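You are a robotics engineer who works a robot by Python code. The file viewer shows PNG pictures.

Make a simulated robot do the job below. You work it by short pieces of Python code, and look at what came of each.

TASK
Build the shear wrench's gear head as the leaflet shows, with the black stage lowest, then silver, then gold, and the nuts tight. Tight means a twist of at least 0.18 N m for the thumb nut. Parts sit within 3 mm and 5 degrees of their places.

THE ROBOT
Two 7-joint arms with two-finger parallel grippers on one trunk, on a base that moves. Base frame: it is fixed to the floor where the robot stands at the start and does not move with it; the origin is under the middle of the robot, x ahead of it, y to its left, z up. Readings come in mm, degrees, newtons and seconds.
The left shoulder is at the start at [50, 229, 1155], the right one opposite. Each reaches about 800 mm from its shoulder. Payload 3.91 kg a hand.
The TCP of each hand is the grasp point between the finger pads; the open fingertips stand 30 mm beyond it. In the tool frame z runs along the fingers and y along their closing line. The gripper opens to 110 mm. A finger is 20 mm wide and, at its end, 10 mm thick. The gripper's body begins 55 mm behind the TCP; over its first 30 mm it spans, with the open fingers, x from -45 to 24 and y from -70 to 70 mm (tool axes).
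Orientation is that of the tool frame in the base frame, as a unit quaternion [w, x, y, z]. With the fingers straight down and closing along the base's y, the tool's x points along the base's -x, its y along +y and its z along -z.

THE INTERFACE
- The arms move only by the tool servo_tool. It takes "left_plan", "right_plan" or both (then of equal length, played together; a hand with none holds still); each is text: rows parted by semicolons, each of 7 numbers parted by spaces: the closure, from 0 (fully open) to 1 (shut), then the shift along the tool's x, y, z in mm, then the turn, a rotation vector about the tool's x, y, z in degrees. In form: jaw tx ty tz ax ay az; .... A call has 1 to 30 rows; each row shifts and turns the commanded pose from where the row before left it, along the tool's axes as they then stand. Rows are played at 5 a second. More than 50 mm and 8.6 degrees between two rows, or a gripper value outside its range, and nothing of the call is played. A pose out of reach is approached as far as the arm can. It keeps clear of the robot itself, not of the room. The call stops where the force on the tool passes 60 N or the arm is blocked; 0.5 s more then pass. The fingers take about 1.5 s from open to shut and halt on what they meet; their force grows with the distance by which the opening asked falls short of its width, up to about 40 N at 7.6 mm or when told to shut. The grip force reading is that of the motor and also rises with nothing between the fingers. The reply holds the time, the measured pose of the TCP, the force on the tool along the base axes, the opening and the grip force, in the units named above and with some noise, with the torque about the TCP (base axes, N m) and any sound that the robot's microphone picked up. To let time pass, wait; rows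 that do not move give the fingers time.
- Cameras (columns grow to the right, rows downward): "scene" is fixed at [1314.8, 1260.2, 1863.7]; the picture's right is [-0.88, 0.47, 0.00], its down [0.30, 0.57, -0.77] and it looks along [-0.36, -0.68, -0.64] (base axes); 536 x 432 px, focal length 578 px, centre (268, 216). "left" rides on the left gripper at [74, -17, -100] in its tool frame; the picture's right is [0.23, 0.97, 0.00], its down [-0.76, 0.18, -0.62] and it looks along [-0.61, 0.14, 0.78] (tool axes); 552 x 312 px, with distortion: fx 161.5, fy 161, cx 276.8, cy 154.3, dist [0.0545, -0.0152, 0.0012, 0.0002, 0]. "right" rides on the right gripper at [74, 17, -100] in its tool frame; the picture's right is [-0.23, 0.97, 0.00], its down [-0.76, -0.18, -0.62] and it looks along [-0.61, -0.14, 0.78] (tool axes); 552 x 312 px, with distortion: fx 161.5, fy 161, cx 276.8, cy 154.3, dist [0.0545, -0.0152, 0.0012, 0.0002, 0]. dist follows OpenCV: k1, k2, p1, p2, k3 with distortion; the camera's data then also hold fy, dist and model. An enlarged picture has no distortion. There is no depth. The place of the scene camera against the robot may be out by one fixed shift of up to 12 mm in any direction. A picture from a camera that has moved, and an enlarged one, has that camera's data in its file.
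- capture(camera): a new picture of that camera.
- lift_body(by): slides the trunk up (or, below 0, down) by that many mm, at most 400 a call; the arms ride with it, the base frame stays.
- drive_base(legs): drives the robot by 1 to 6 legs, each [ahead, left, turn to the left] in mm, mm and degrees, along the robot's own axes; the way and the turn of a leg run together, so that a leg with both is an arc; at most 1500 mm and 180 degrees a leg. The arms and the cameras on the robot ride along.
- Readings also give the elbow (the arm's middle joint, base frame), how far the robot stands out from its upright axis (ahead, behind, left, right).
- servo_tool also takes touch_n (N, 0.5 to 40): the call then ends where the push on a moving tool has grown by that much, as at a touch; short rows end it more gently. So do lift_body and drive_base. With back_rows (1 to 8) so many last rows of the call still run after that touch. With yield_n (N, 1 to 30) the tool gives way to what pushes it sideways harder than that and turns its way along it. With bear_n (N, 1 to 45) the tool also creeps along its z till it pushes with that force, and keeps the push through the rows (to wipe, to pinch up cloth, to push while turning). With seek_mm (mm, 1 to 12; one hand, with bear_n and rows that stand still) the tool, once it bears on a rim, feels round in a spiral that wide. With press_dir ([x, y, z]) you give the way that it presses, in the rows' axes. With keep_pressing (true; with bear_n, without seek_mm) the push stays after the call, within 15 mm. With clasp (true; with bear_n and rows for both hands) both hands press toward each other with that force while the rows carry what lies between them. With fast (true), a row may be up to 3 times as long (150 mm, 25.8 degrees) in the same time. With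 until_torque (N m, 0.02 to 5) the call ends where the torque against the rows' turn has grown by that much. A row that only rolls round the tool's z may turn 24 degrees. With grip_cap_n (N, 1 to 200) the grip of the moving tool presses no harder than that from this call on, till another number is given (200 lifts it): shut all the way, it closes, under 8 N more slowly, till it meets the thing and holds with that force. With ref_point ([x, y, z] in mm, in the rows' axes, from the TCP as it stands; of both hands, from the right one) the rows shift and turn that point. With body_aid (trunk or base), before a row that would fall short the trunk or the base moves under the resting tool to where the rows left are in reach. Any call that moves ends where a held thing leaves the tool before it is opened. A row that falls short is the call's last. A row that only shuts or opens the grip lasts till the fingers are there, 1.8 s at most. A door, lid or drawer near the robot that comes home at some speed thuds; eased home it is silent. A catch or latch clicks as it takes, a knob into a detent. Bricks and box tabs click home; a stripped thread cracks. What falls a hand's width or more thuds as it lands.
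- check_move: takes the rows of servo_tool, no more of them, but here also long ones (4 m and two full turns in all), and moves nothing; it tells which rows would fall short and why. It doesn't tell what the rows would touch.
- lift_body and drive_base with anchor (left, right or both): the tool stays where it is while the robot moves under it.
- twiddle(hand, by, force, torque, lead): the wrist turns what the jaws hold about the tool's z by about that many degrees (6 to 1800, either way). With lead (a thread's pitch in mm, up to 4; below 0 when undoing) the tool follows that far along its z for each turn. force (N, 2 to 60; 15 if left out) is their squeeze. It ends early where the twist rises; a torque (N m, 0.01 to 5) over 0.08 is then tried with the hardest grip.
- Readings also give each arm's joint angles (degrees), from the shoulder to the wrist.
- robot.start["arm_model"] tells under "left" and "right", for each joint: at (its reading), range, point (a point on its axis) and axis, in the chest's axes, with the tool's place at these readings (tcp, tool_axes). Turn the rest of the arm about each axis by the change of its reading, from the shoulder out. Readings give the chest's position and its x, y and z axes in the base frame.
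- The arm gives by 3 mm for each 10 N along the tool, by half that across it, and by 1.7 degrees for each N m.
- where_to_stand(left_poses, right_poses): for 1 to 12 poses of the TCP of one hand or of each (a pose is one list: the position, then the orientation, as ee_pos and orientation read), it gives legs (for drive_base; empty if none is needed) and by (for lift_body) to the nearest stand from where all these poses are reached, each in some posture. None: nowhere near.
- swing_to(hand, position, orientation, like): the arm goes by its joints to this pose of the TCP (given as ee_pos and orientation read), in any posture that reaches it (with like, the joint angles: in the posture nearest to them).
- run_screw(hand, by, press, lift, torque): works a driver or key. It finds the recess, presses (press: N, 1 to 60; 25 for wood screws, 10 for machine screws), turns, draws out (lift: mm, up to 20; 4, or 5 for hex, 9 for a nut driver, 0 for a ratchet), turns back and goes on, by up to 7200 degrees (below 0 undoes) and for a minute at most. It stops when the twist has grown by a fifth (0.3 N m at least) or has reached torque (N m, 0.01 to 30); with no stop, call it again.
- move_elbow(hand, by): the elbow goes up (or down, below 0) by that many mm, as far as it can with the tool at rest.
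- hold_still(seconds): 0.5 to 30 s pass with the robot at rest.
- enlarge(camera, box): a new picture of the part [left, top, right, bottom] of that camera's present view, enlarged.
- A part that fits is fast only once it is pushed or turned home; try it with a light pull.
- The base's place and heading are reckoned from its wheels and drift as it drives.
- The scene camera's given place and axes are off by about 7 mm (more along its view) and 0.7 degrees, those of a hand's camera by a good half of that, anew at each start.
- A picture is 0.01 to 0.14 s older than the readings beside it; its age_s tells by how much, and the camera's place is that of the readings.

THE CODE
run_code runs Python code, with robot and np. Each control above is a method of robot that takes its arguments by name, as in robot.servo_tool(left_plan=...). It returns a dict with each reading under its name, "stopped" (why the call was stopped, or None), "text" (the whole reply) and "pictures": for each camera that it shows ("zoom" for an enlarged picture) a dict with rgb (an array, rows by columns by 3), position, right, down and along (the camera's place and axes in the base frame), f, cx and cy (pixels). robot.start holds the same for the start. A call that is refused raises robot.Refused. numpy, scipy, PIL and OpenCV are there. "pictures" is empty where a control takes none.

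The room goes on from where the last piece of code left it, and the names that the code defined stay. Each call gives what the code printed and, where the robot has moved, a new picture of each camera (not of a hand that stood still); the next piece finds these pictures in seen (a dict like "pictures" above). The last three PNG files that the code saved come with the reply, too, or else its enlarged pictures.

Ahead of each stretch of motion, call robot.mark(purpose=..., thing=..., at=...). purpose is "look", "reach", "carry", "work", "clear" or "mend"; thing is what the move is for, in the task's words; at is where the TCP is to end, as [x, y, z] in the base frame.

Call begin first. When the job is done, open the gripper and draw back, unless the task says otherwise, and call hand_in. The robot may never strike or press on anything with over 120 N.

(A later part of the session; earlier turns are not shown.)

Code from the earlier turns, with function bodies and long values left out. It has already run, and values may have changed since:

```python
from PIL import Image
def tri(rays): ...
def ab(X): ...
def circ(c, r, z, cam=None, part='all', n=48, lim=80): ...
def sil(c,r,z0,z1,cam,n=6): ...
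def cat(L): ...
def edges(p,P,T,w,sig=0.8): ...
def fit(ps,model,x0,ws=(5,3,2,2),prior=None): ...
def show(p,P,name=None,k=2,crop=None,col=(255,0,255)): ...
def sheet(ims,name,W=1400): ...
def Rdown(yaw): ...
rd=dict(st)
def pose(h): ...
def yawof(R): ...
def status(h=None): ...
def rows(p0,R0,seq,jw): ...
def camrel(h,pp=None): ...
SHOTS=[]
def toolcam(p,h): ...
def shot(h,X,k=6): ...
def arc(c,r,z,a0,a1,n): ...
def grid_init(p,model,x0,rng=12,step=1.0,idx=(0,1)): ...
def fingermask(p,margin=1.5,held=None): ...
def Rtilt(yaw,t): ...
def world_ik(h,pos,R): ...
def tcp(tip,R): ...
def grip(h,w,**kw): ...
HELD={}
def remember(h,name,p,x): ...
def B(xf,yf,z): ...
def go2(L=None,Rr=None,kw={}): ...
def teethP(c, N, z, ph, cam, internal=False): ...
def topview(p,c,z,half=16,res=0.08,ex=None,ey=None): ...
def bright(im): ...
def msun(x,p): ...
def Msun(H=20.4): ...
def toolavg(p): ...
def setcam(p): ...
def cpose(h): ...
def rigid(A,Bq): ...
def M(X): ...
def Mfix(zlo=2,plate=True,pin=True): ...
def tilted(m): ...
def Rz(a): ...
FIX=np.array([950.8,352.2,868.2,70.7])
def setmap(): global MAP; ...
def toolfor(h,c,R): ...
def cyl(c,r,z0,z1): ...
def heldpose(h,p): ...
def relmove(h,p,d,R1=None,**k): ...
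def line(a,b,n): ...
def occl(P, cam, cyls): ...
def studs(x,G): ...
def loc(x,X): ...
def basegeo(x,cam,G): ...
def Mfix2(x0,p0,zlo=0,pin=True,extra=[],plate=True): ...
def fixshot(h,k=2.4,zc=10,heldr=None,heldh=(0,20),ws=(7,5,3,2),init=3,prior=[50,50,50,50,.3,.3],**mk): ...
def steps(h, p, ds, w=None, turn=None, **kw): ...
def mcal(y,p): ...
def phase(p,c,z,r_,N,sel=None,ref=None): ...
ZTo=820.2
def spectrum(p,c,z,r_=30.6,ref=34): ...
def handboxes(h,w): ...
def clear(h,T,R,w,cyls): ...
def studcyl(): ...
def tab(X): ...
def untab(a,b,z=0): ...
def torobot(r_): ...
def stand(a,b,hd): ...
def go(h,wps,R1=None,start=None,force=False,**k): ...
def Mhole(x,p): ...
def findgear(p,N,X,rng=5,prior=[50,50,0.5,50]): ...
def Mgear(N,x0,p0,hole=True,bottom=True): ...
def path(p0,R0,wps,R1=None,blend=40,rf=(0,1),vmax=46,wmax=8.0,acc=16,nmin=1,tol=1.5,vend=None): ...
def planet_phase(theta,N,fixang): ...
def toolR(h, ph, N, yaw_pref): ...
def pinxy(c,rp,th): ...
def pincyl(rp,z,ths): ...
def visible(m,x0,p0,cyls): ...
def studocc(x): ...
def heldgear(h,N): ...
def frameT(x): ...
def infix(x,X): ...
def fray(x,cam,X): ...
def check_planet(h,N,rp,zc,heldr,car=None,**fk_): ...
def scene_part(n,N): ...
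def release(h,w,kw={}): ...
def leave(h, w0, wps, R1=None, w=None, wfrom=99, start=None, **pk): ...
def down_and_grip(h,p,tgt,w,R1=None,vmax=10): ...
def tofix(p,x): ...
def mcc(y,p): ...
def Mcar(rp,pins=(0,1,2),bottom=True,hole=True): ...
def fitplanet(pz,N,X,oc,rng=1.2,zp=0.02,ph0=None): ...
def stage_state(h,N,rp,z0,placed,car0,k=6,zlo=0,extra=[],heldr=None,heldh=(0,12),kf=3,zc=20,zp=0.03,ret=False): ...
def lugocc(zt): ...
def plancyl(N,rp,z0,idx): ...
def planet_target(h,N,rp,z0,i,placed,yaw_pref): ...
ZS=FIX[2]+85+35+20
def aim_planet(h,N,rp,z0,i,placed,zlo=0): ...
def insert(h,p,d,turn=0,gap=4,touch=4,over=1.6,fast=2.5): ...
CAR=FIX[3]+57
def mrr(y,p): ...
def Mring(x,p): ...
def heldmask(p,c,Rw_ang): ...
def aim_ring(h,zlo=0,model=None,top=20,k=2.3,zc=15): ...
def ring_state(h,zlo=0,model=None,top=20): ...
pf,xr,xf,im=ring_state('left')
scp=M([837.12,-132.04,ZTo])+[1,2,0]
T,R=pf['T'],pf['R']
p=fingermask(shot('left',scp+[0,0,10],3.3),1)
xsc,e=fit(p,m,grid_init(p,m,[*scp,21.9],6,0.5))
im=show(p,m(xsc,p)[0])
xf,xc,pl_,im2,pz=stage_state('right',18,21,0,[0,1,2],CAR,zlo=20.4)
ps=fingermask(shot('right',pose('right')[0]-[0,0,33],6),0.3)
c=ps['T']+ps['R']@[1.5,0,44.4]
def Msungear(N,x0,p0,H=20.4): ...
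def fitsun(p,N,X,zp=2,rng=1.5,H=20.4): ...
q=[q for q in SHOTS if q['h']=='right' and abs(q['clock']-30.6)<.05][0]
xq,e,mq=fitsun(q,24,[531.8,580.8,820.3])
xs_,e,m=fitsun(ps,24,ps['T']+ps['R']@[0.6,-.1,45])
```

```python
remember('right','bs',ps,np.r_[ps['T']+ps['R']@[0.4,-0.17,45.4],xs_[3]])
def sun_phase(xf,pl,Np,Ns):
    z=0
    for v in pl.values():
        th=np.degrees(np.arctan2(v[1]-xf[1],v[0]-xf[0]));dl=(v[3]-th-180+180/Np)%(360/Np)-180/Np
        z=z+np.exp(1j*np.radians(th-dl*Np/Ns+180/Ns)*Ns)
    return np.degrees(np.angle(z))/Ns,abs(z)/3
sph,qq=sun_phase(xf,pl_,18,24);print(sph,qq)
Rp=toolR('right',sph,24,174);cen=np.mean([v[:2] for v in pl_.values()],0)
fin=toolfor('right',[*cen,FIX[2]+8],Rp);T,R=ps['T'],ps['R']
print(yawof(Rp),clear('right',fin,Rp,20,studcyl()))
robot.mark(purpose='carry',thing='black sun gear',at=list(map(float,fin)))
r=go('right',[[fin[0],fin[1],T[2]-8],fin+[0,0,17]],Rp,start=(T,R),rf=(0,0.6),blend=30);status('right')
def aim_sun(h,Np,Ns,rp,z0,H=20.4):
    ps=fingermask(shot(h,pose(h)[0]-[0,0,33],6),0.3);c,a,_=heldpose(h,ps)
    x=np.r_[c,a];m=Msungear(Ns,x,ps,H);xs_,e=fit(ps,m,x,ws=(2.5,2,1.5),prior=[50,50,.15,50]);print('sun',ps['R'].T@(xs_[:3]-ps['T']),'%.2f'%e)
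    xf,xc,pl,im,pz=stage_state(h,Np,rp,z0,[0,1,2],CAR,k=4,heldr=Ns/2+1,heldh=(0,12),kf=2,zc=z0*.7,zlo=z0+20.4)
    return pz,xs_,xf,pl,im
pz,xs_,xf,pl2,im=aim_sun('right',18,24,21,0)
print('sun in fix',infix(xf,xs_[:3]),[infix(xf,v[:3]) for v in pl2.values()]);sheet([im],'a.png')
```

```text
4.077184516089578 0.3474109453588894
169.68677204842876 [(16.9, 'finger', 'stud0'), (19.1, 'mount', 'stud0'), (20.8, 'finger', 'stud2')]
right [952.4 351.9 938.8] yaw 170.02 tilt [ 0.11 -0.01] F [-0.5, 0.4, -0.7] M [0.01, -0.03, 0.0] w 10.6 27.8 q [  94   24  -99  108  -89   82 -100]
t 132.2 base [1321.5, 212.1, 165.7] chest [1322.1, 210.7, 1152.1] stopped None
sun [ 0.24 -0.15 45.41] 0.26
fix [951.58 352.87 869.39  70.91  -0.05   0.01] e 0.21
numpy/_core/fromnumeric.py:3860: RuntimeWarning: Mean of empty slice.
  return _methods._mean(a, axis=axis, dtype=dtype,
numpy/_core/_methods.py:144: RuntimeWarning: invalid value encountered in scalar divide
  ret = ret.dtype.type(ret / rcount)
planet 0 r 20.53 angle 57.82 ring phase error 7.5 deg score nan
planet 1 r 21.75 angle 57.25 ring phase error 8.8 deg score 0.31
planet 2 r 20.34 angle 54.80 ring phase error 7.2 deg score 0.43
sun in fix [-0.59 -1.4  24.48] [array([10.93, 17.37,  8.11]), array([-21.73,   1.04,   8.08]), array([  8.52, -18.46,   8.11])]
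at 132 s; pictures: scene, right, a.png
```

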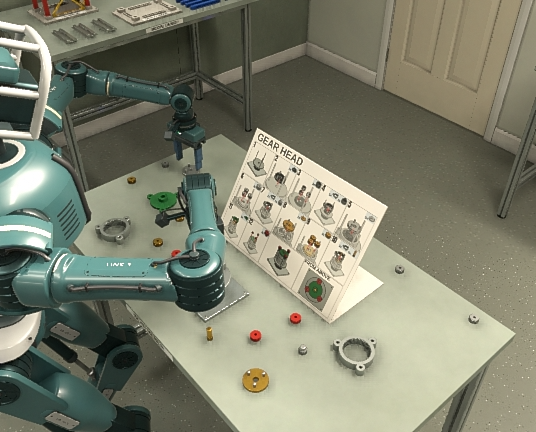

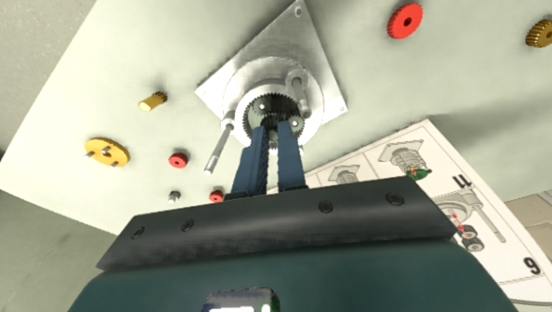

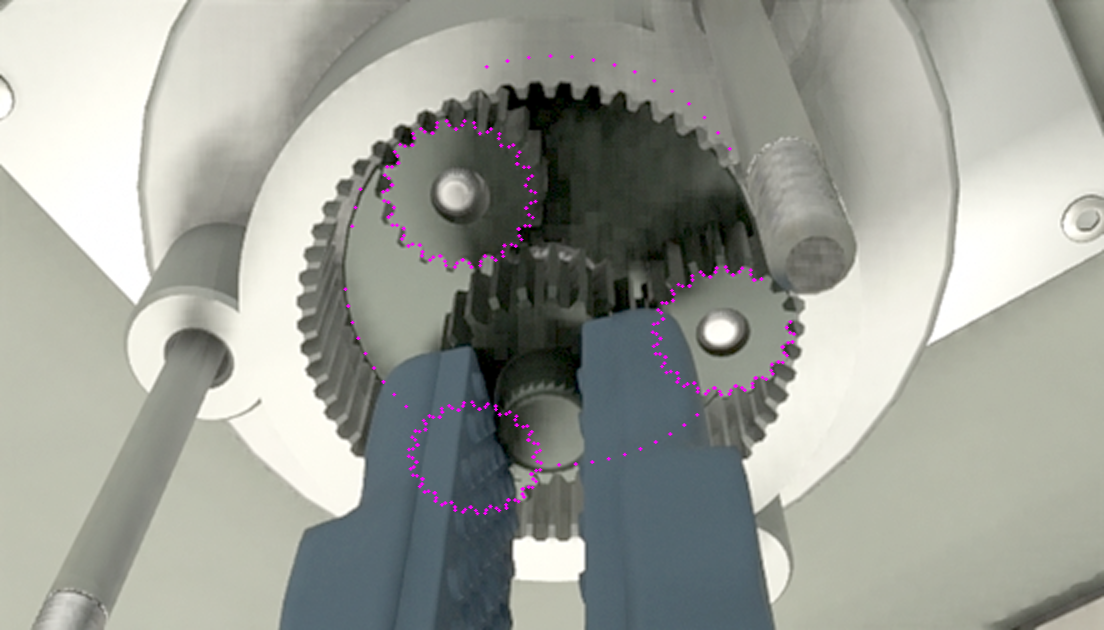

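```python
c,Rf=frameT(xf);d=c+Rf@[-0.7,0.05,8]-xs_[:3];print(d)
r=insert('right',pz,d,gap=4.4,touch=5);status('right')
pz,xs_,xf,pl2,im=aim_sun('right',18,24,21,0)
print('sun in fix',infix(xf,xs_[:3]),[infix(xf,v[:3]) for v in pl2.values()]);sheet([im],'a.png')
```

```text
[ -1.41   0.36 -16.48]
right [949.5 351.6 923.9] yaw 170.02 tilt [ 0.11 -0.01] F [-0.5, 0.0, -0.1] M [-0.01, -0.03, -0.02] w 10.6 27.9 q [  92   24 -100  107  -91   81 -101]
t 134.6 base [1321.5, 212.0, 165.7] chest [1322.1, 210.7, 1152.1] stopped None
sun [ 0.22 -0.09 45.43] 0.29
fix [952.19 353.08 870.22  70.97   0.01   0.05] e 0.23
planet 0 r 20.30 angle 58.28 ring phase error 8.5 deg score nan
planet 1 r 21.77 angle 57.37 ring phase error 9.1 deg score 0.22
planet 2 r 20.37 angle 54.70 ring phase error 7.0 deg score 0.35
sun in fix [-1.29  1.22  8.54] [array([10.67, 17.27,  8.09]), array([-21.75,   1.01,   8.1 ]), array([  8.51, -18.5 ,   8.12])]
at 135 s; pictures: scene, right, a.png
```

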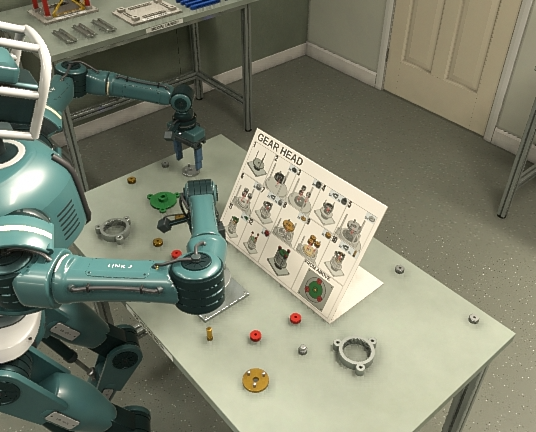

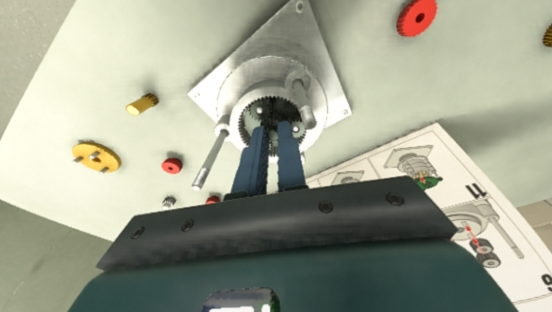

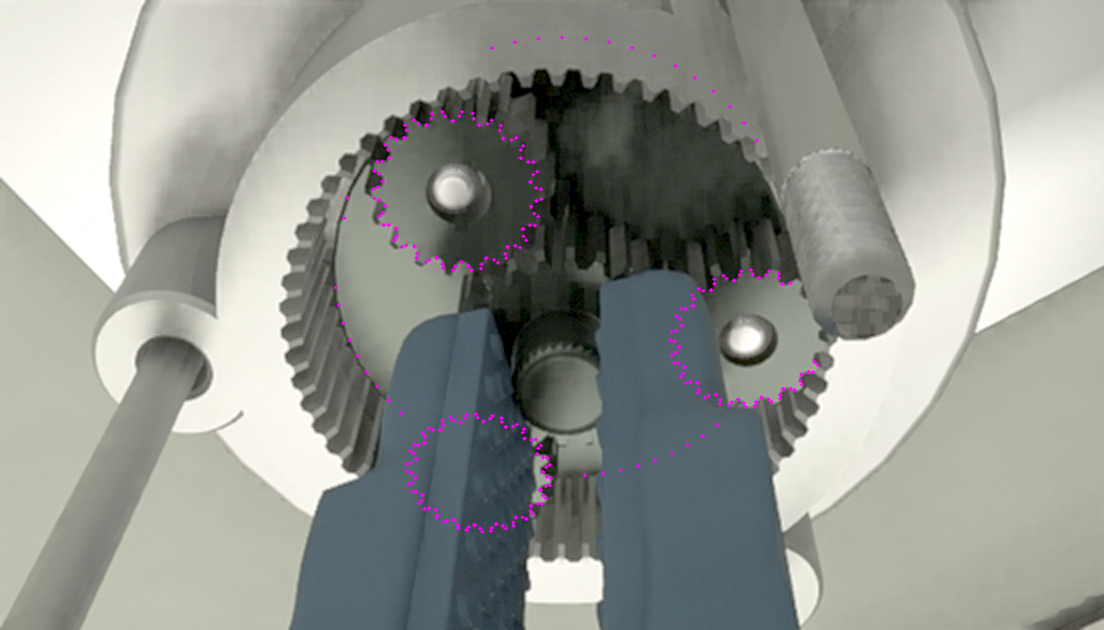

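```python
c,Rf=frameT(xf);d=c+Rf@[-0.2,0.1,8]-xs_[:3];print(d)
r=steps('right',pz,[[d[0]/2,d[1]/2,0],[d[0]/2,d[1]/2,-0.3],[0,0,-0.6],[0,0,-0.6]],touch_n=4);status('right')
pz,xs_,xf,pl2,im=aim_sun('right',18,24,21,0)
print('sun in fix',infix(xf,xs_[:3]))
```

```text
[ 1.41  0.66 -0.55]
right [951.9 352.4 922.3] yaw 170.02 tilt [ 0.11 -0.01] F [1.6, 0.0, 0.5] M [-0.01, 0.0, 0.05] w 10.6 28.2 q [  92   24 -100  108  -91   81 -101]
t 136.0 base [1321.5, 212.1, 165.7] chest [1322.2, 210.6, 1152.0] stopped stopped in row 4 (right hand): the force on the tool changed by as much as was asked; the commanded pose now lies on the row's line, as far along as the tool got
sun [ 0.22 -0.11 45.42] 0.29
fix [951.98 353.14 869.54  70.93  -0.05   0.07] e 0.23
planet 0 r 21.19 angle 59.28 ring phase error -1.1 deg score 0.03
planet 1 r 21.75 angle 57.24 ring phase error 9.0 deg score 0.22
planet 2 r 20.42 angle 54.67 ring phase error 7.2 deg score 0.37
sun in fix [-0.7   0.05  8.56]
at 136 s; pictures: scene, 266_zoom.png, 267_zoom.png, 268_zoom.png
```

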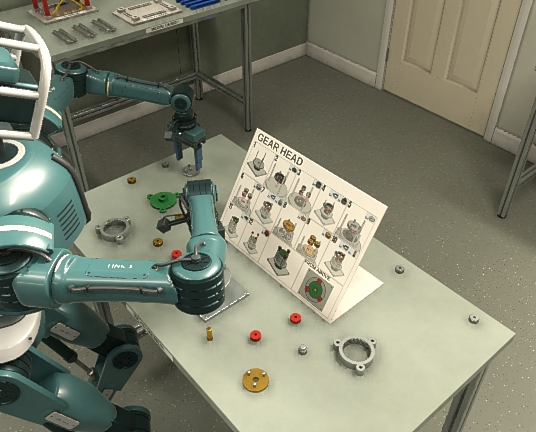

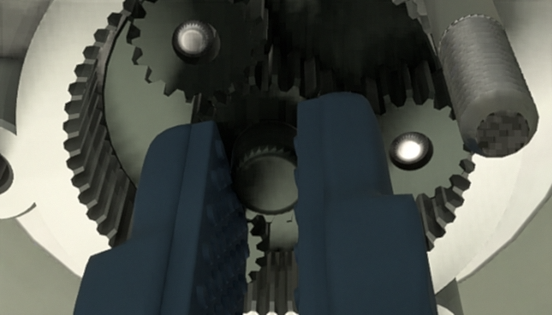

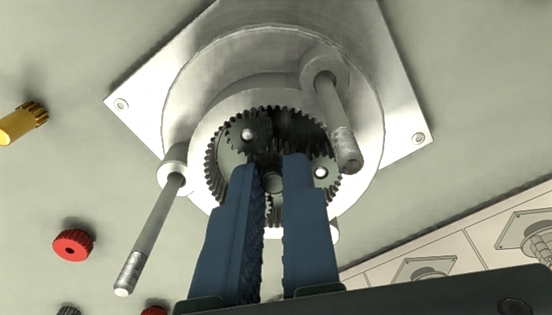

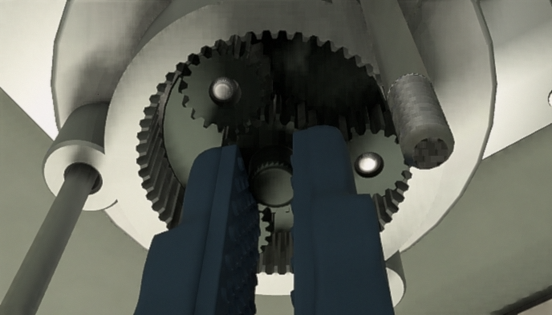

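```python
REST=np.array([1055,492,1030.]);T,R=pz['T'],pz['R']
robot.mark(purpose='clear',thing='black sun gear',at=list(map(float,REST)))
r=leave('right',20,[[T[0],T[1],1025],REST],Rdown(170.4),w=36,start=(T,R),rf=(0.4,1),blend=35);status('right')
def boss_state(h,Np,rp,z0,H=20.4,Ns=24):
    xf,xc,pl,im,pz=stage_state(h,Np,rp,z0,[0,1,2],CAR,zlo=z0+20.4)
    m=visible(Msun(H),[*xf[:2],xf[2]+z0+8],pz,studocc(xf));xb,e=fit(pz,m,grid_init(pz,m,[*xf[:2],xf[2]+z0+8.1],2,.25),ws=(3,2,2),prior=[50,50,.02]);print('boss in fix',infix(xf,xb),e)
    return infix(xf,xb),show(dict(pz,rgb=bright(pz['rgb'])),m(xb,pz)[0])
bs_f,im2=boss_state('right',18,21,0)
p=fingermask(shot('left',scp+[0,0,10],3.3),1);m=Mcar(19.5);xsc,e=fit(p,m,grid_init(p,m,xsc,2,0.5));print(xsc,e,p['T'])
sheet([im2,show(p,m(xsc,p)[0])],'a.png',1200)
```

```text
right [1055.5  491.3 1030.3] yaw 170.24 tilt [-0.24 -0.09] F [-0.2, 0.9, 0.1] M [-0.01, 0.01, 0.02] w 35.8 0.1 q [ 104   60  -89  132  -77   94 -112]
t 139.0 base [1321.5, 212.0, 165.7] chest [1322.4, 209.9, 1148.0] stopped None
fix [953.36 351.76 870.66  71.22   0.06   0.01] e 0.22
planet 0 r 20.69 angle 57.55 ring phase error -9.3 deg score 0.71
planet 1 r 21.63 angle 57.27 ring phase error 9.1 deg score 0.68
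planet 2 r 20.43 angle 55.01 ring phase error 7.6 deg score 0.67
boss in fix [-0.79  0.25  8.1 ] 0.2966117620250251
[ 788.2  -120.01  817.78   21.7 ] 0.2801853701979934 [ 790.76 -121.38  880.43]
at 139 s; pictures: scene, right, a.png
```

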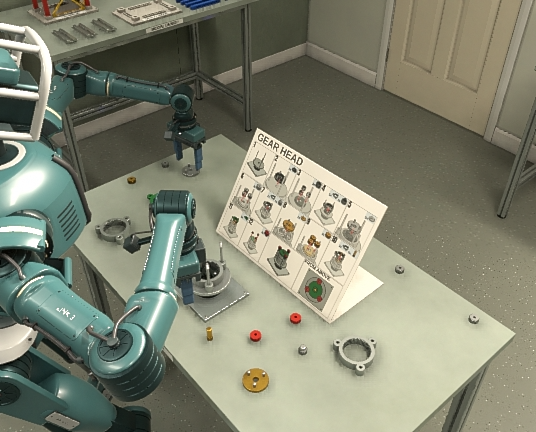

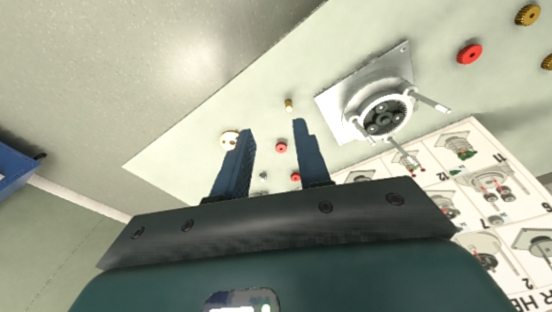

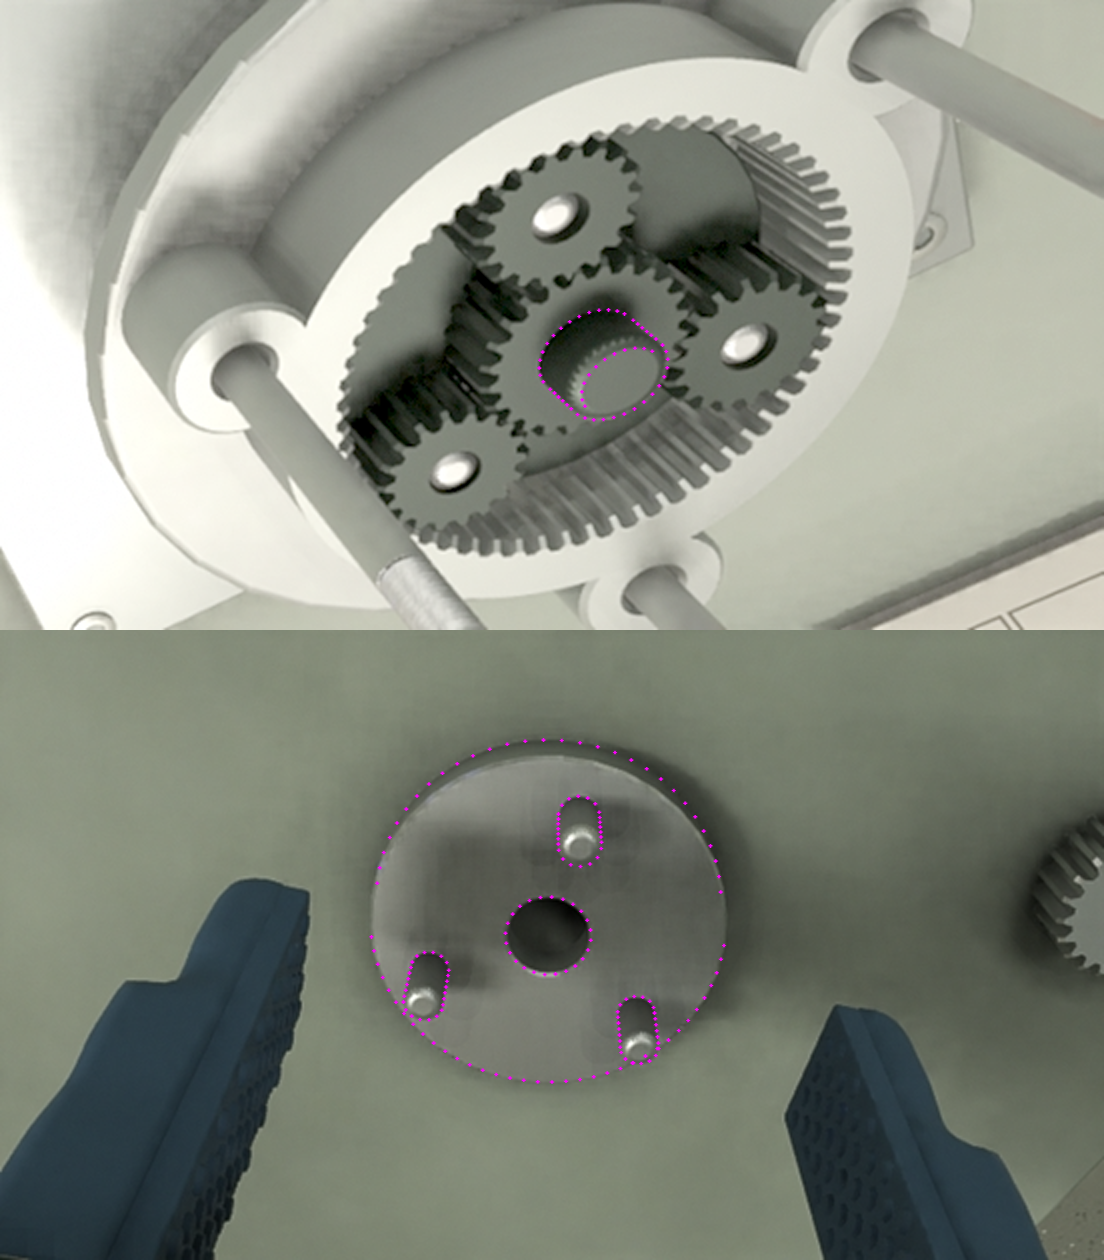

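```python
Rg=Rdown(xsc[3]+180)
robot.mark(purpose='reach',thing='silver carrier',at=[788.5,-120,852.3])
r=down_and_grip('left',p,np.array([xsc[0]+0.4,xsc[1]+.1,819.3+33]),48.5,Rg);status('left')
p=fingermask(shot('left',xsc[:3]+[0,0,10],3.3),1);m=Mcar(19.5);x1,e=fit(p,m,grid_init(p,m,xsc,2,0.5));print(x1,e,p['R'].T@(x1[:3]-p['T']))
def Mcar2(rp):
    m0=Mcar(rp,bottom=False)
    def m(x,p): return cat([m0(x,p),circ(x,27.25,x[2]+7.8,p['position'],'near',n=72,lim=85)])
    return m
m=Mcar2(19.5);x1,e=fit(p,m,x1,ws=(3,2,1.5));print(x1,e,p['R'].T@(x1[:3]-p['T']));PH=p
show(dict(p,rgb=bright(p['rgb'])),m(x1,p)[0],'a.png',k=3,crop=60);
```

```text
left [ 788.2 -120.   852.8] yaw -158.10 tilt [-0.16  0.2 ] F [0.0, 0.1, -0.2] M [-0.01, 0.01, -0.01] w 54.2 32.1 q [ 74  74 -90  90  85 -75  54]
t 141.3 base [1321.5, 212.0, 165.7] chest [1322.5, 209.8, 1148.1] stopped None
[ 787.79 -119.87  818.03   21.63] 0.24759107789497745 [-0.03  0.13 35.02]
[ 788.13 -119.64  818.52   21.65] 0.4813134333317239 [ 0.37  0.04 34.54]
at 141 s; pictures: scene, left, a.png
```

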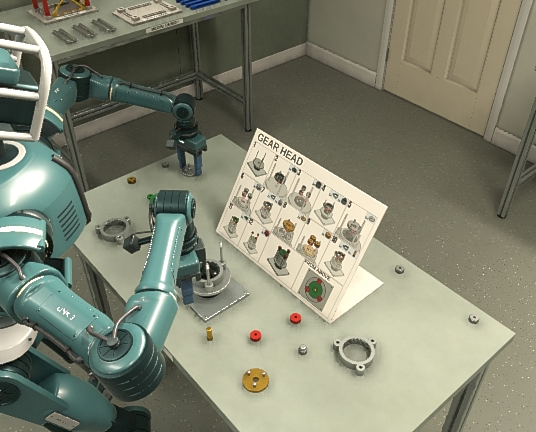

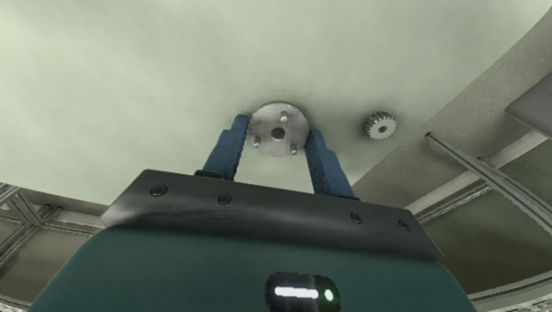

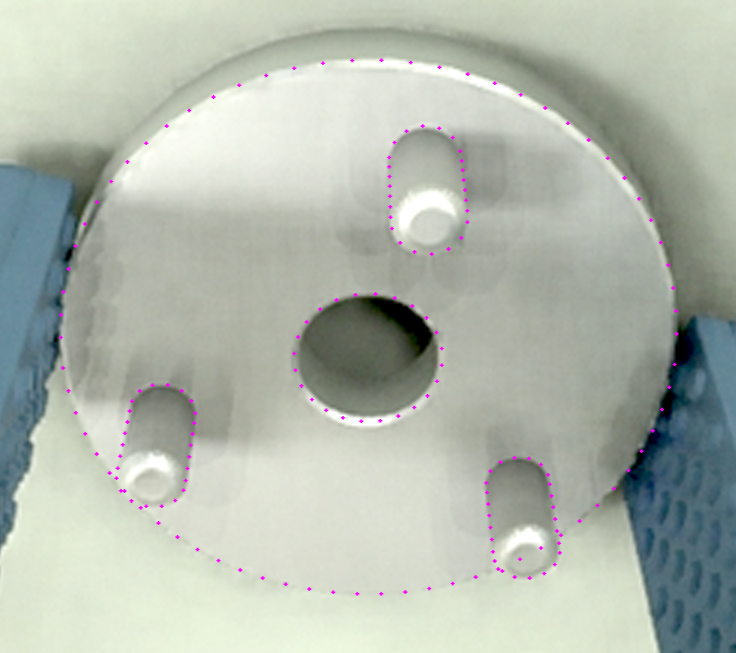

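```python
remember('left','sc',p,np.r_[p['T']+p['R']@[0.1,0.1,34.85],21.64])
CAR=FIX[3]+60
Rp=Rz(CAR+240)@HELD['left']['R'].T;print(yawof(Rp))
cF,RF=frameT(FIX);fin=toolfor('left',cF+RF@[-0.5,0.1,20.2],Rp);T,R=PH['T'],PH['R']
print(clear('left',fin,Rp,62,studcyl()))
robot.mark(purpose='carry',thing='silver carrier',at=list(map(float,fin)))
r=go('left',[T+[15,8,70],untab(60,250,ZS+3),[fin[0],fin[1],ZS+3],fin+[0,0,13]],Rp,start=(T,R),rf=(0.1,0.8),blend=[45,120,28],tol=1.0);status('left')
def aim_car(h,rp,z0,tgt):
    p=fingermask(shot(h,pose(h)[0]-[0,0,25],3.3),1);c,a,_=heldpose(h,p)
    m=tilted(visible(Mcar(rp),[*c,a],p,studocc(FIX)));xh,e=fit(p,m,[*c,a,0,0],ws=(3,2,1.5),prior=[50,50,.3,50,2,2]);print('held',xh,'%.2f'%e,p['R'].T@(xh[:3]-p['T']))
    pf,xf,e,mf=fixshot(h,2.0,zc=z0*.6,heldr=27.5,pin=False,zlo=z0+.4,plate=False,extra=[(FIX[0],FIX[1],39,FIX[2],FIX[2]+z0+1)]+lugocc(z0+1))
    c,Rf=frameT(xf);d=c+Rf@[tgt[0],tgt[1],z0]-xh[:3];turn=(xf[3]+60-xh[3]+60)%120-60
    print('in fix',infix(xf,xh[:3]),'need',d,'turn %.2f'%turn,'%.2f'%e,xf)
    return pf,d,turn,xh,xf,show(pf,np.vstack([mf(xf,pf)[0],m(xh,pf)[0]]))
pf,d,turn,xh,xf,im=aim_car('left',19.5,20.1,bs_f)
def second_view(h,model,xh,xf,pf,zlo,zref=0,k=5):
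    pfr,xfr,e,m=fixshot(h,3,zc=20,pin=False,init=3,zlo=zlo,plate=False,extra=[(FIX[0],FIX[1],39,FIX[2],FIX[2]+zlo+30),(FIX[0],FIX[1],45,FIX[2]+zlo+12,FIX[2]+300)]+lugocc(zlo))
    c,Rf=frameT(xfr);g0=c+Rf@infix(xf,xh[:3]);pr=fingermask(shot(h,g0+[0,0,8],k),1);x0=np.r_[g0,xh[3]-xf[3]+xfr[3]]
    mm=visible(model(x0,pr),x0,pr,studocc(xfr));x2,e2=fit(pr,mm,x0,ws=(4,3,2,1.5),prior=[50,50,.02,.3])
    X,res=tri([fray(xf,pf['position'],xh[:3]+[0,0,zref]),fray(xfr,pr['position'],x2[:3]+[0,0,zref])]);print('two views',X-[0,0,zref],res,'%.2f %.2f'%(e,e2))
    return X-[0,0,zref],show(pr,mm(x2,pr)[0])
X2,im2=second_view('right',lambda x,p:Mcar(19.5),xh,xf,pf,20.4,8);sheet([im,im2],'a.png',1200)
```

```text
-168.9760368157166
[(9.1, 'finger', 'stud2'), (9.2, 'tip', 'stud2'), (9.6, 'finger', 'stud0')]
left [952.9 350.9 934.7] yaw -169.22 tilt [ 0.01 -0.11] F [-0.2, 0.4, -0.7] M [-0.03, 0.02, 0.01] w 54.2 31.4 q [ 86   8 -91  95  86 -89 112]
t 146.0 base [1321.5, 212.0, 165.7] chest [1322.7, 211.5, 1152.6] stopped None
held [953.7  352.2  899.45  10.43   0.02   0.05] 0.24 [ 0.11  0.03 34.8 ]
in fix [ 1.1  -1.83 30.58] need [ -2.55  -1.08 -10.49] turn 0.23 0.25 [951.72 351.8  868.87  70.66   0.06  -0.2 ]
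two views [ 1.54 -2.24 31.54] [0.0, 0.0] 0.21 0.32
at 146 s; pictures: scene, left, a.png
```

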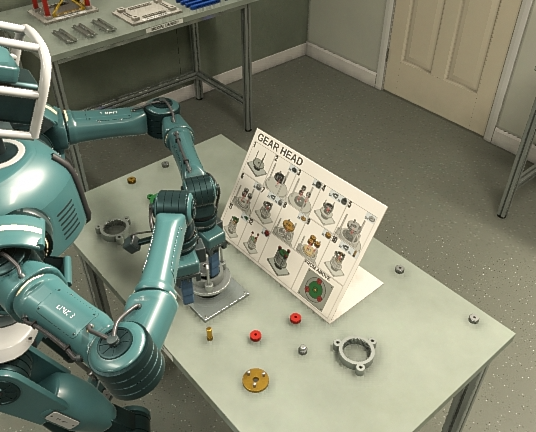

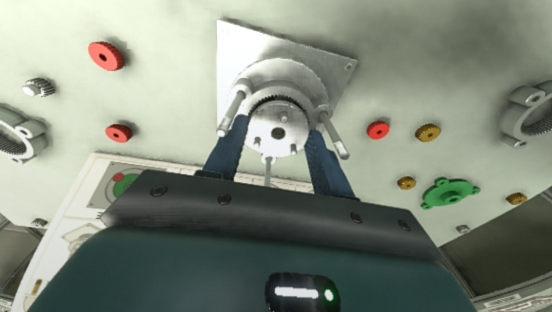

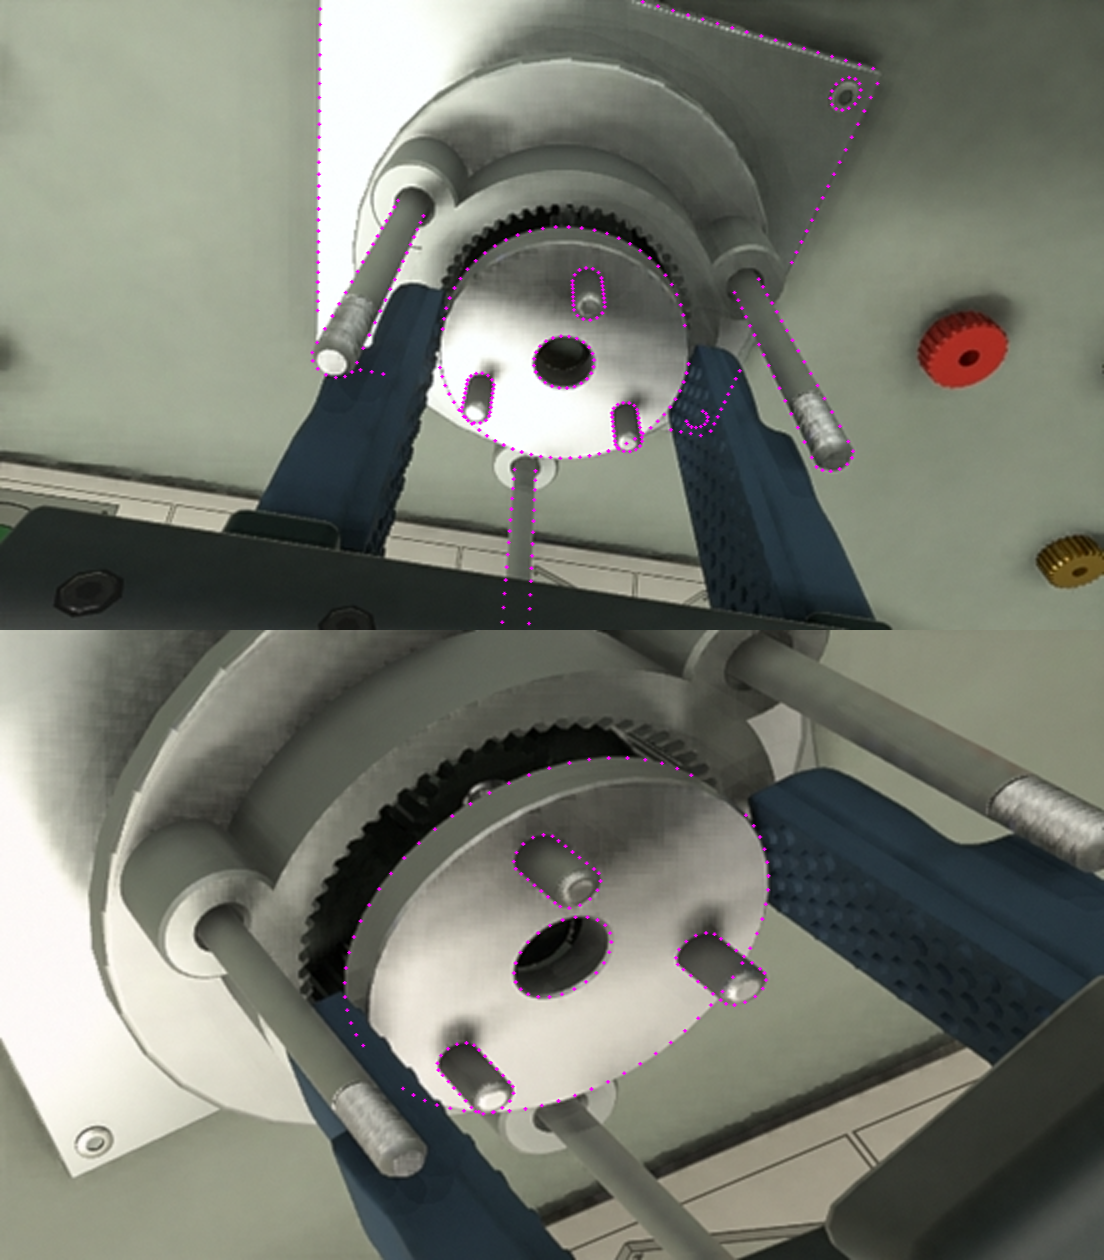

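```python
c,Rf=frameT(xf);d=Rf@(np.array([-0.7,0.2,20.1])-[1.35,-2.05,31.1]);print(d)
ds=[[d[0]*.6,d[1]*.6,-0.3],[d[0]*.4,d[1]*.4,-0.7]]+[[0,0,-1.2]]*4+[[0,0,-2]]*2+[[0,0,-1.2]]*3
r=steps('left',pf,ds,turn=[turn]+[0]*(len(ds)-1),touch_n=4.5);status('left')
pf,d,turn,xh,xf,im=aim_car('left',19.5,20.1,[0,0])
X2,im2=second_view('right',lambda x,p:Mcar(19.5),xh,xf,pf,20.4,8);sheet([im,im2],'a.png',1200)
```

```text
[ -2.76  -1.18 -11.01]
left [950.  350.8 923.2] yaw -169.22 tilt [ 0.01 -0.11] F [-0.3, -1.5, 2.1] M [0.02, 0.02, 0.01] w 54.2 31.5 q [ 85   8 -92  95  85 -88 112]
t 148.4 base [1321.5, 212.0, 165.7] chest [1322.7, 211.5, 1152.7] stopped None
held [950.55 350.72 889.45  10.51  -0.2   -0.16] 0.25 [ 0.12  0.08 34.87]
in fix [-1.89  1.05 20.52] need [ 1.62  1.44 -0.41] turn 0.18 0.24 [952.25 352.18 868.94  70.69   0.06  -0.22]
two views [-1.57  0.76 21.2 ] [0.0, 0.0] 0.24 0.31
at 148 s; pictures: scene, left, a.png
```

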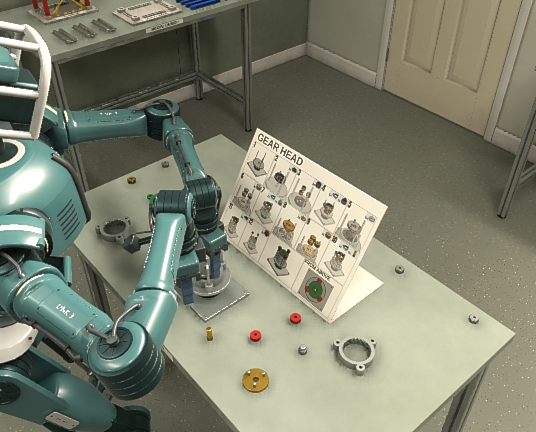

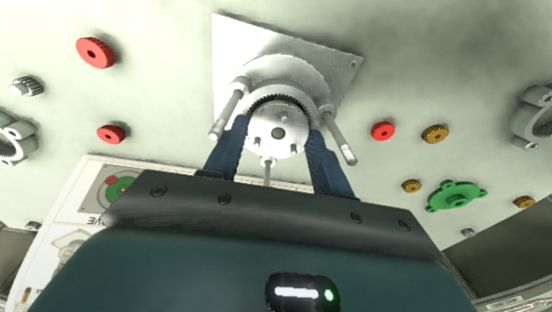

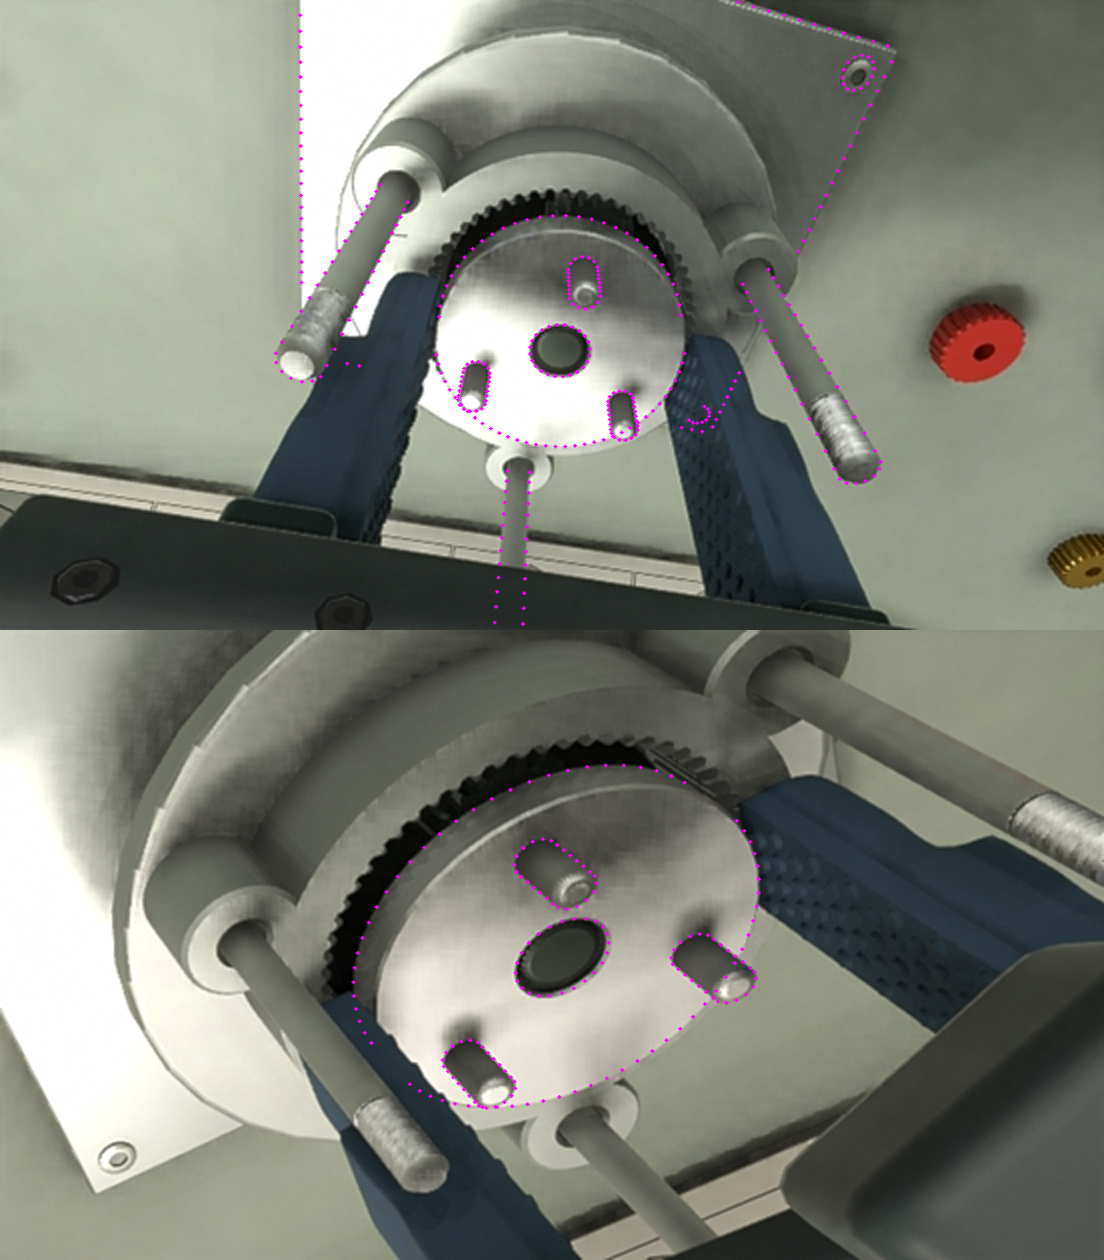

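```python
c,Rf=frameT(xf);d=Rf@np.array([1.55,-0.85,0])
r=steps('left',pf,[[d[0]/2,d[1]/2,0.7],[d[0]/2,d[1]/2,0]]);status('left')
pf,d,turn,xh,xf,im=aim_car('left',19.5,20.1,[0,0])
X2,im2=second_view('right',lambda x,p:Mcar(19.5),xh,xf,pf,20.4,8);sheet([im2],'a.png',1200)
```

```text
left [951.7 352.  925.2] yaw -169.22 tilt [ 0.01 -0.11] F [0.2, 0.4, 0.1] M [-0.02, 0.06, 0.02] w 54.2 31.4 q [ 85   8 -92  95  85 -88 112]
t 149.1 base [1321.5, 212.1, 165.7] chest [1322.7, 211.5, 1152.6] stopped None
held [952.   352.01 890.02  10.53  -0.1   -0.26] 0.26 [ 0.11  0.06 34.87]
in fix [-0.6   0.46 20.48] need [ 0.63  0.41 -0.38] turn -0.04 0.24 [952.74 352.47 869.54  70.49   0.15  -0.31]
two views [-0.65  0.5  20.29] [0.0, 0.0] 0.22 0.28
at 149 s; pictures: scene, a.png
```

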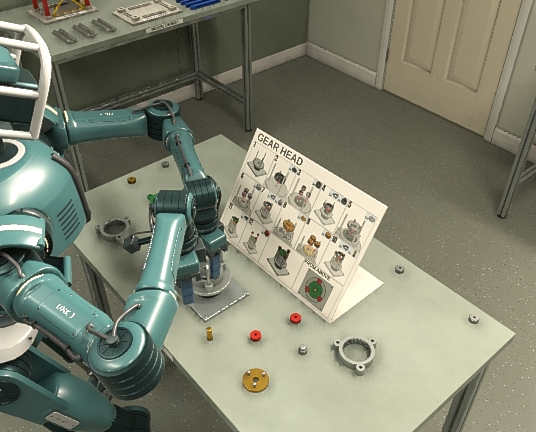

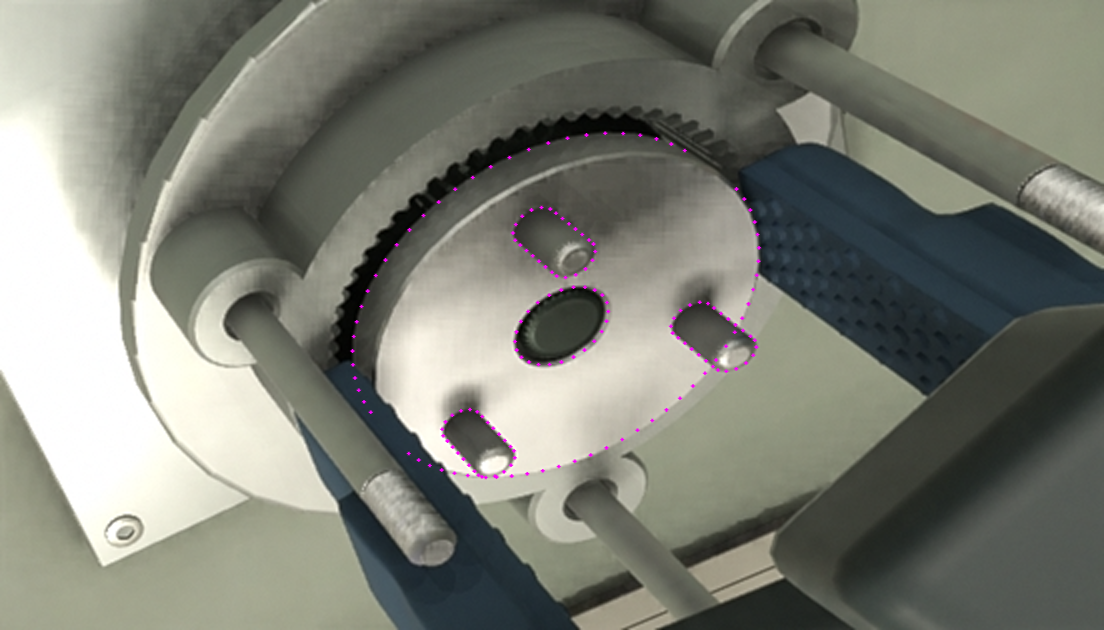

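```python
FIX[:]=[951.6,352.2,869.1,70.7];setmap();CAR=FIX[3]+60
sp3=M([894.8,-198.69,ZTo])+[-1,1,0];T,R=pf['T'],pf['R']
robot.mark(purpose='reach',thing='silver planet gear',at=list(map(float,sp3+[0,0,33])))
r=leave('left',62,[[T[0],T[1],ZS-8],untab(50,260,ZS-8),sp3+[0,0,110],sp3+[0,0,56]],Rdown(205),w=37,start=(T,R),rf=(0.25,0.8),blend=[28,120,40]);status('left')
p=fingermask(shot('left',sp3+[0,0,8],6),0.5);x,e,m=findgear(p,21,sp3,7,prior=[50,50,1,50]);print(x,e,p['T'])
im=show(dict(p,rgb=bright(p['rgb'])),m(x,p)[0]);
xf,xc,pl_,im2,_=stage_state('right',21,19.5,20.2,[],CAR,zlo=20.4);sheet([im,im2],'a.png',1200)
```

```text
left [ 845.8 -190.5  872.8] yaw -154.93 tilt [-0.11 -0.02] F [0.1, 0.0, 0.3] M [-0.03, -0.04, 0.01] w 37.3 0.1 q [ 71  89 -87  99  87 -74  50]
t 154.0 base [1321.5, 212.0, 165.7] chest [1322.7, 211.5, 1152.3] stopped None
[ 844.1  -186.57  819.34   -2.45] 0.22933566453690313 [ 846.31 -190.29  873.82]
fix [952.26 352.29 869.87  70.87  -0.1    0.28] e 0.24
carrier [-0.23 -0.32 20.2 ] angle to studs 59.83 e 0.26
at 154 s; pictures: scene, left, a.png
```

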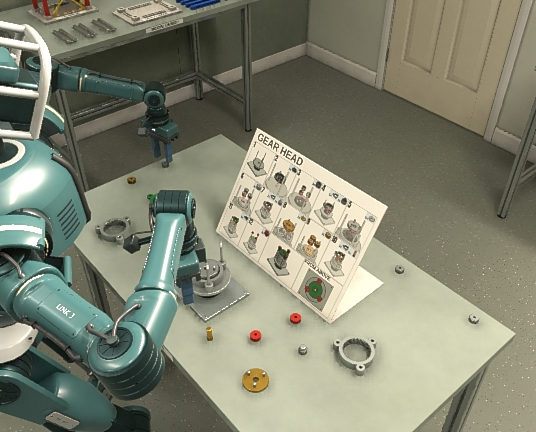

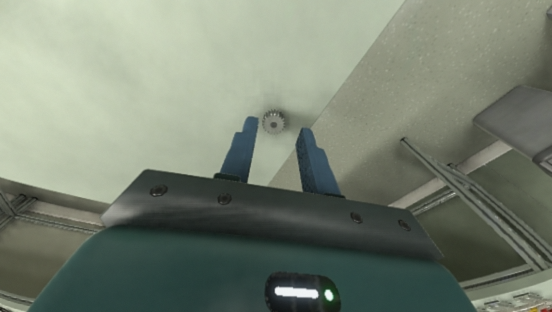

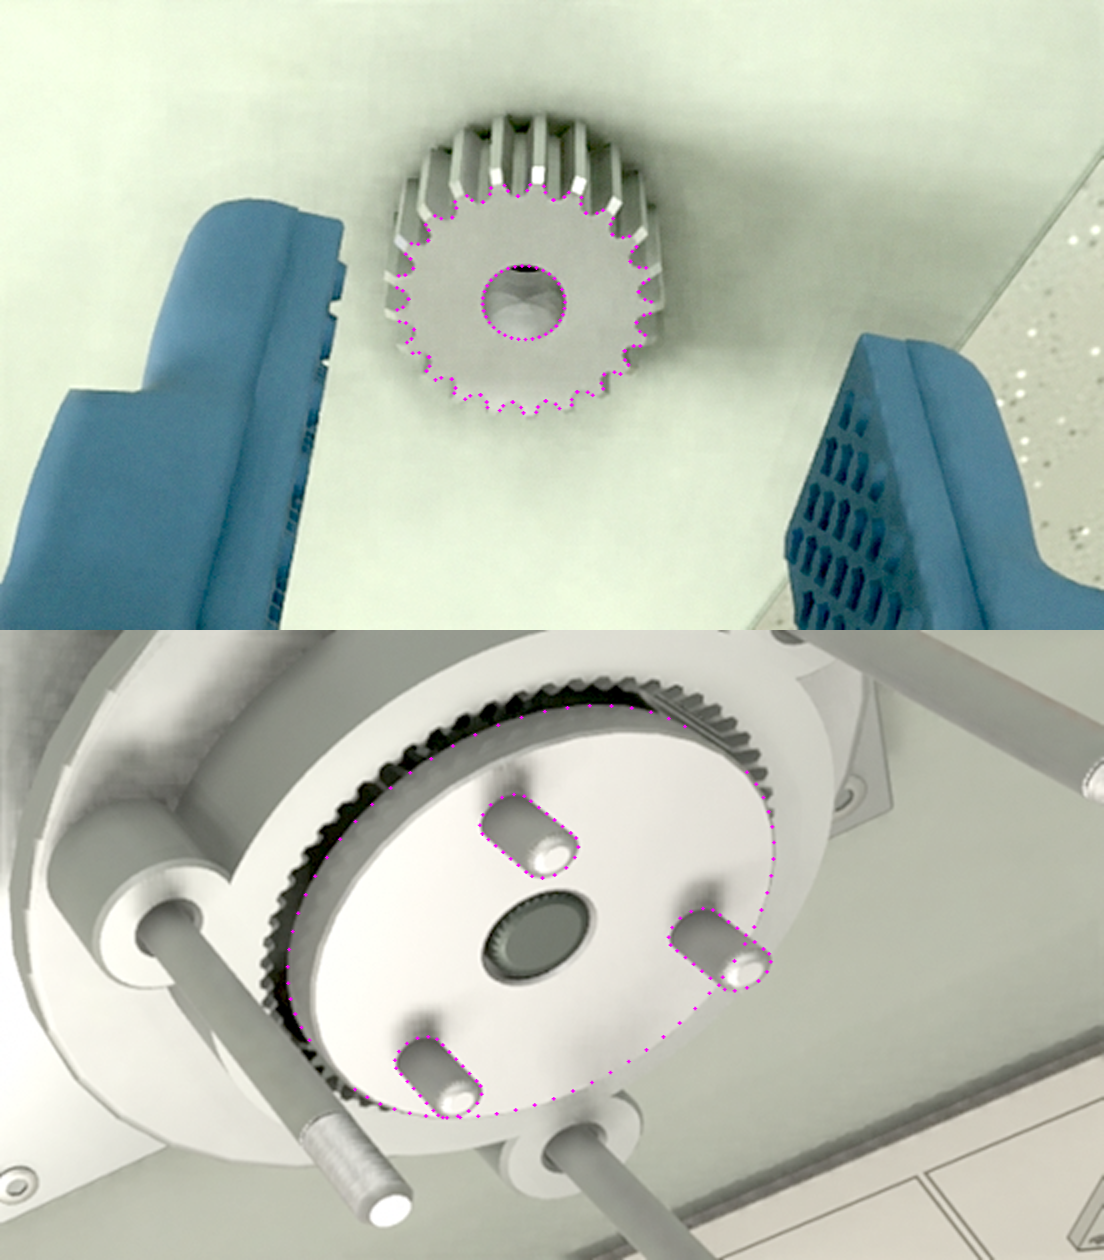

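```python
def grip_planet(h,p,x,N):
    r=down_and_grip(h,p,tcp(x[:3]+[0,0,3.0],p['R']),N-6);status(h)
    p=fingermask(shot(h,x[:3]+[0,0,8],6),0.3);x1,e,m=findgear(p,N,x[:3],2.5,prior=[50,50,2,50]);print('in hand',p['R'].T@(x1[:3]-p['T']),'%.2f'%e)
    remember(h,'planet',p,x1);assert e<0.45 and N-3.5<rd[h+'_gripper_width']<N+.5
    return p
PH=grip_planet('left',p,x,21)
fin,Rp=planet_target('left',21,19.5,20.2,1,[],205)
T,R=PH['T'],PH['R']
robot.mark(purpose='carry',thing='silver planet gear',at=list(map(float,fin)))
r=go('left',[T+[12,10,65],untab(50,250,ZS),[fin[0],fin[1],ZS],fin+[0,0,17.5]],Rp,start=(T,R),rf=(0.1,0.8),blend=[45,120,28],tol=1.0);status('left')
pz,d,pe,im,xf,xg=aim_planet('left',21,19.5,20.2,1,[],zlo=20.4)
X2,im2=second_view('right',lambda x,p:Mgear(21,x,p),xg,xf,pz,20.4,12,k=6);print(infix(xf,xg[:3]));sheet([im,im2],'a.png',1200)
```

```text
left [ 844.5 -185.6  852.6] yaw -154.82 tilt [-0.2  -0.16] F [0.2, -0.5, -0.8] M [-0.01, -0.03, 0.0] w 18.8 19.3 q [ 69  87 -88  98  86 -71  50]
t 156.2 base [1321.5, 212.0, 165.7] chest [1322.7, 211.5, 1152.3] stopped None
in hand [ 0.39 -0.06 33.22] 0.25
yaw -161.8 [(6.5, 'tip', 'pin'), (15.9, 'finger', 'stud2'), (16.0, 'tip', 'stud2')]
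left [942.  334.6 950.4] yaw -161.36 tilt [-0.23 -0.04] F [1.0, -0.3, -1.4] M [-0.01, 0.0, 0.0] w 18.8 19.5 q [ 86  12 -89  98  86 -91 119]
t 160.8 base [1321.5, 212.0, 165.7] chest [1321.8, 211.5, 1156.2] stopped None
gear [942.89 334.45 916.74  -8.92] 0.25 [ 0.34 -0.06 33.29]
fix [951.3  352.26 868.69  70.68  -0.08  -0.04] e 0.24
carrier [-0.02 -0.18 20.2 ] angle to studs 59.86 e 0.25
need [  1.89  -0.76 -19.85] turn -0.3
two views [-19.5    1.81  48.38] [0.0, 0.0] 0.22 0.25
[-19.64   2.    48.03]
at 161 s; pictures: scene, left, a.png
```

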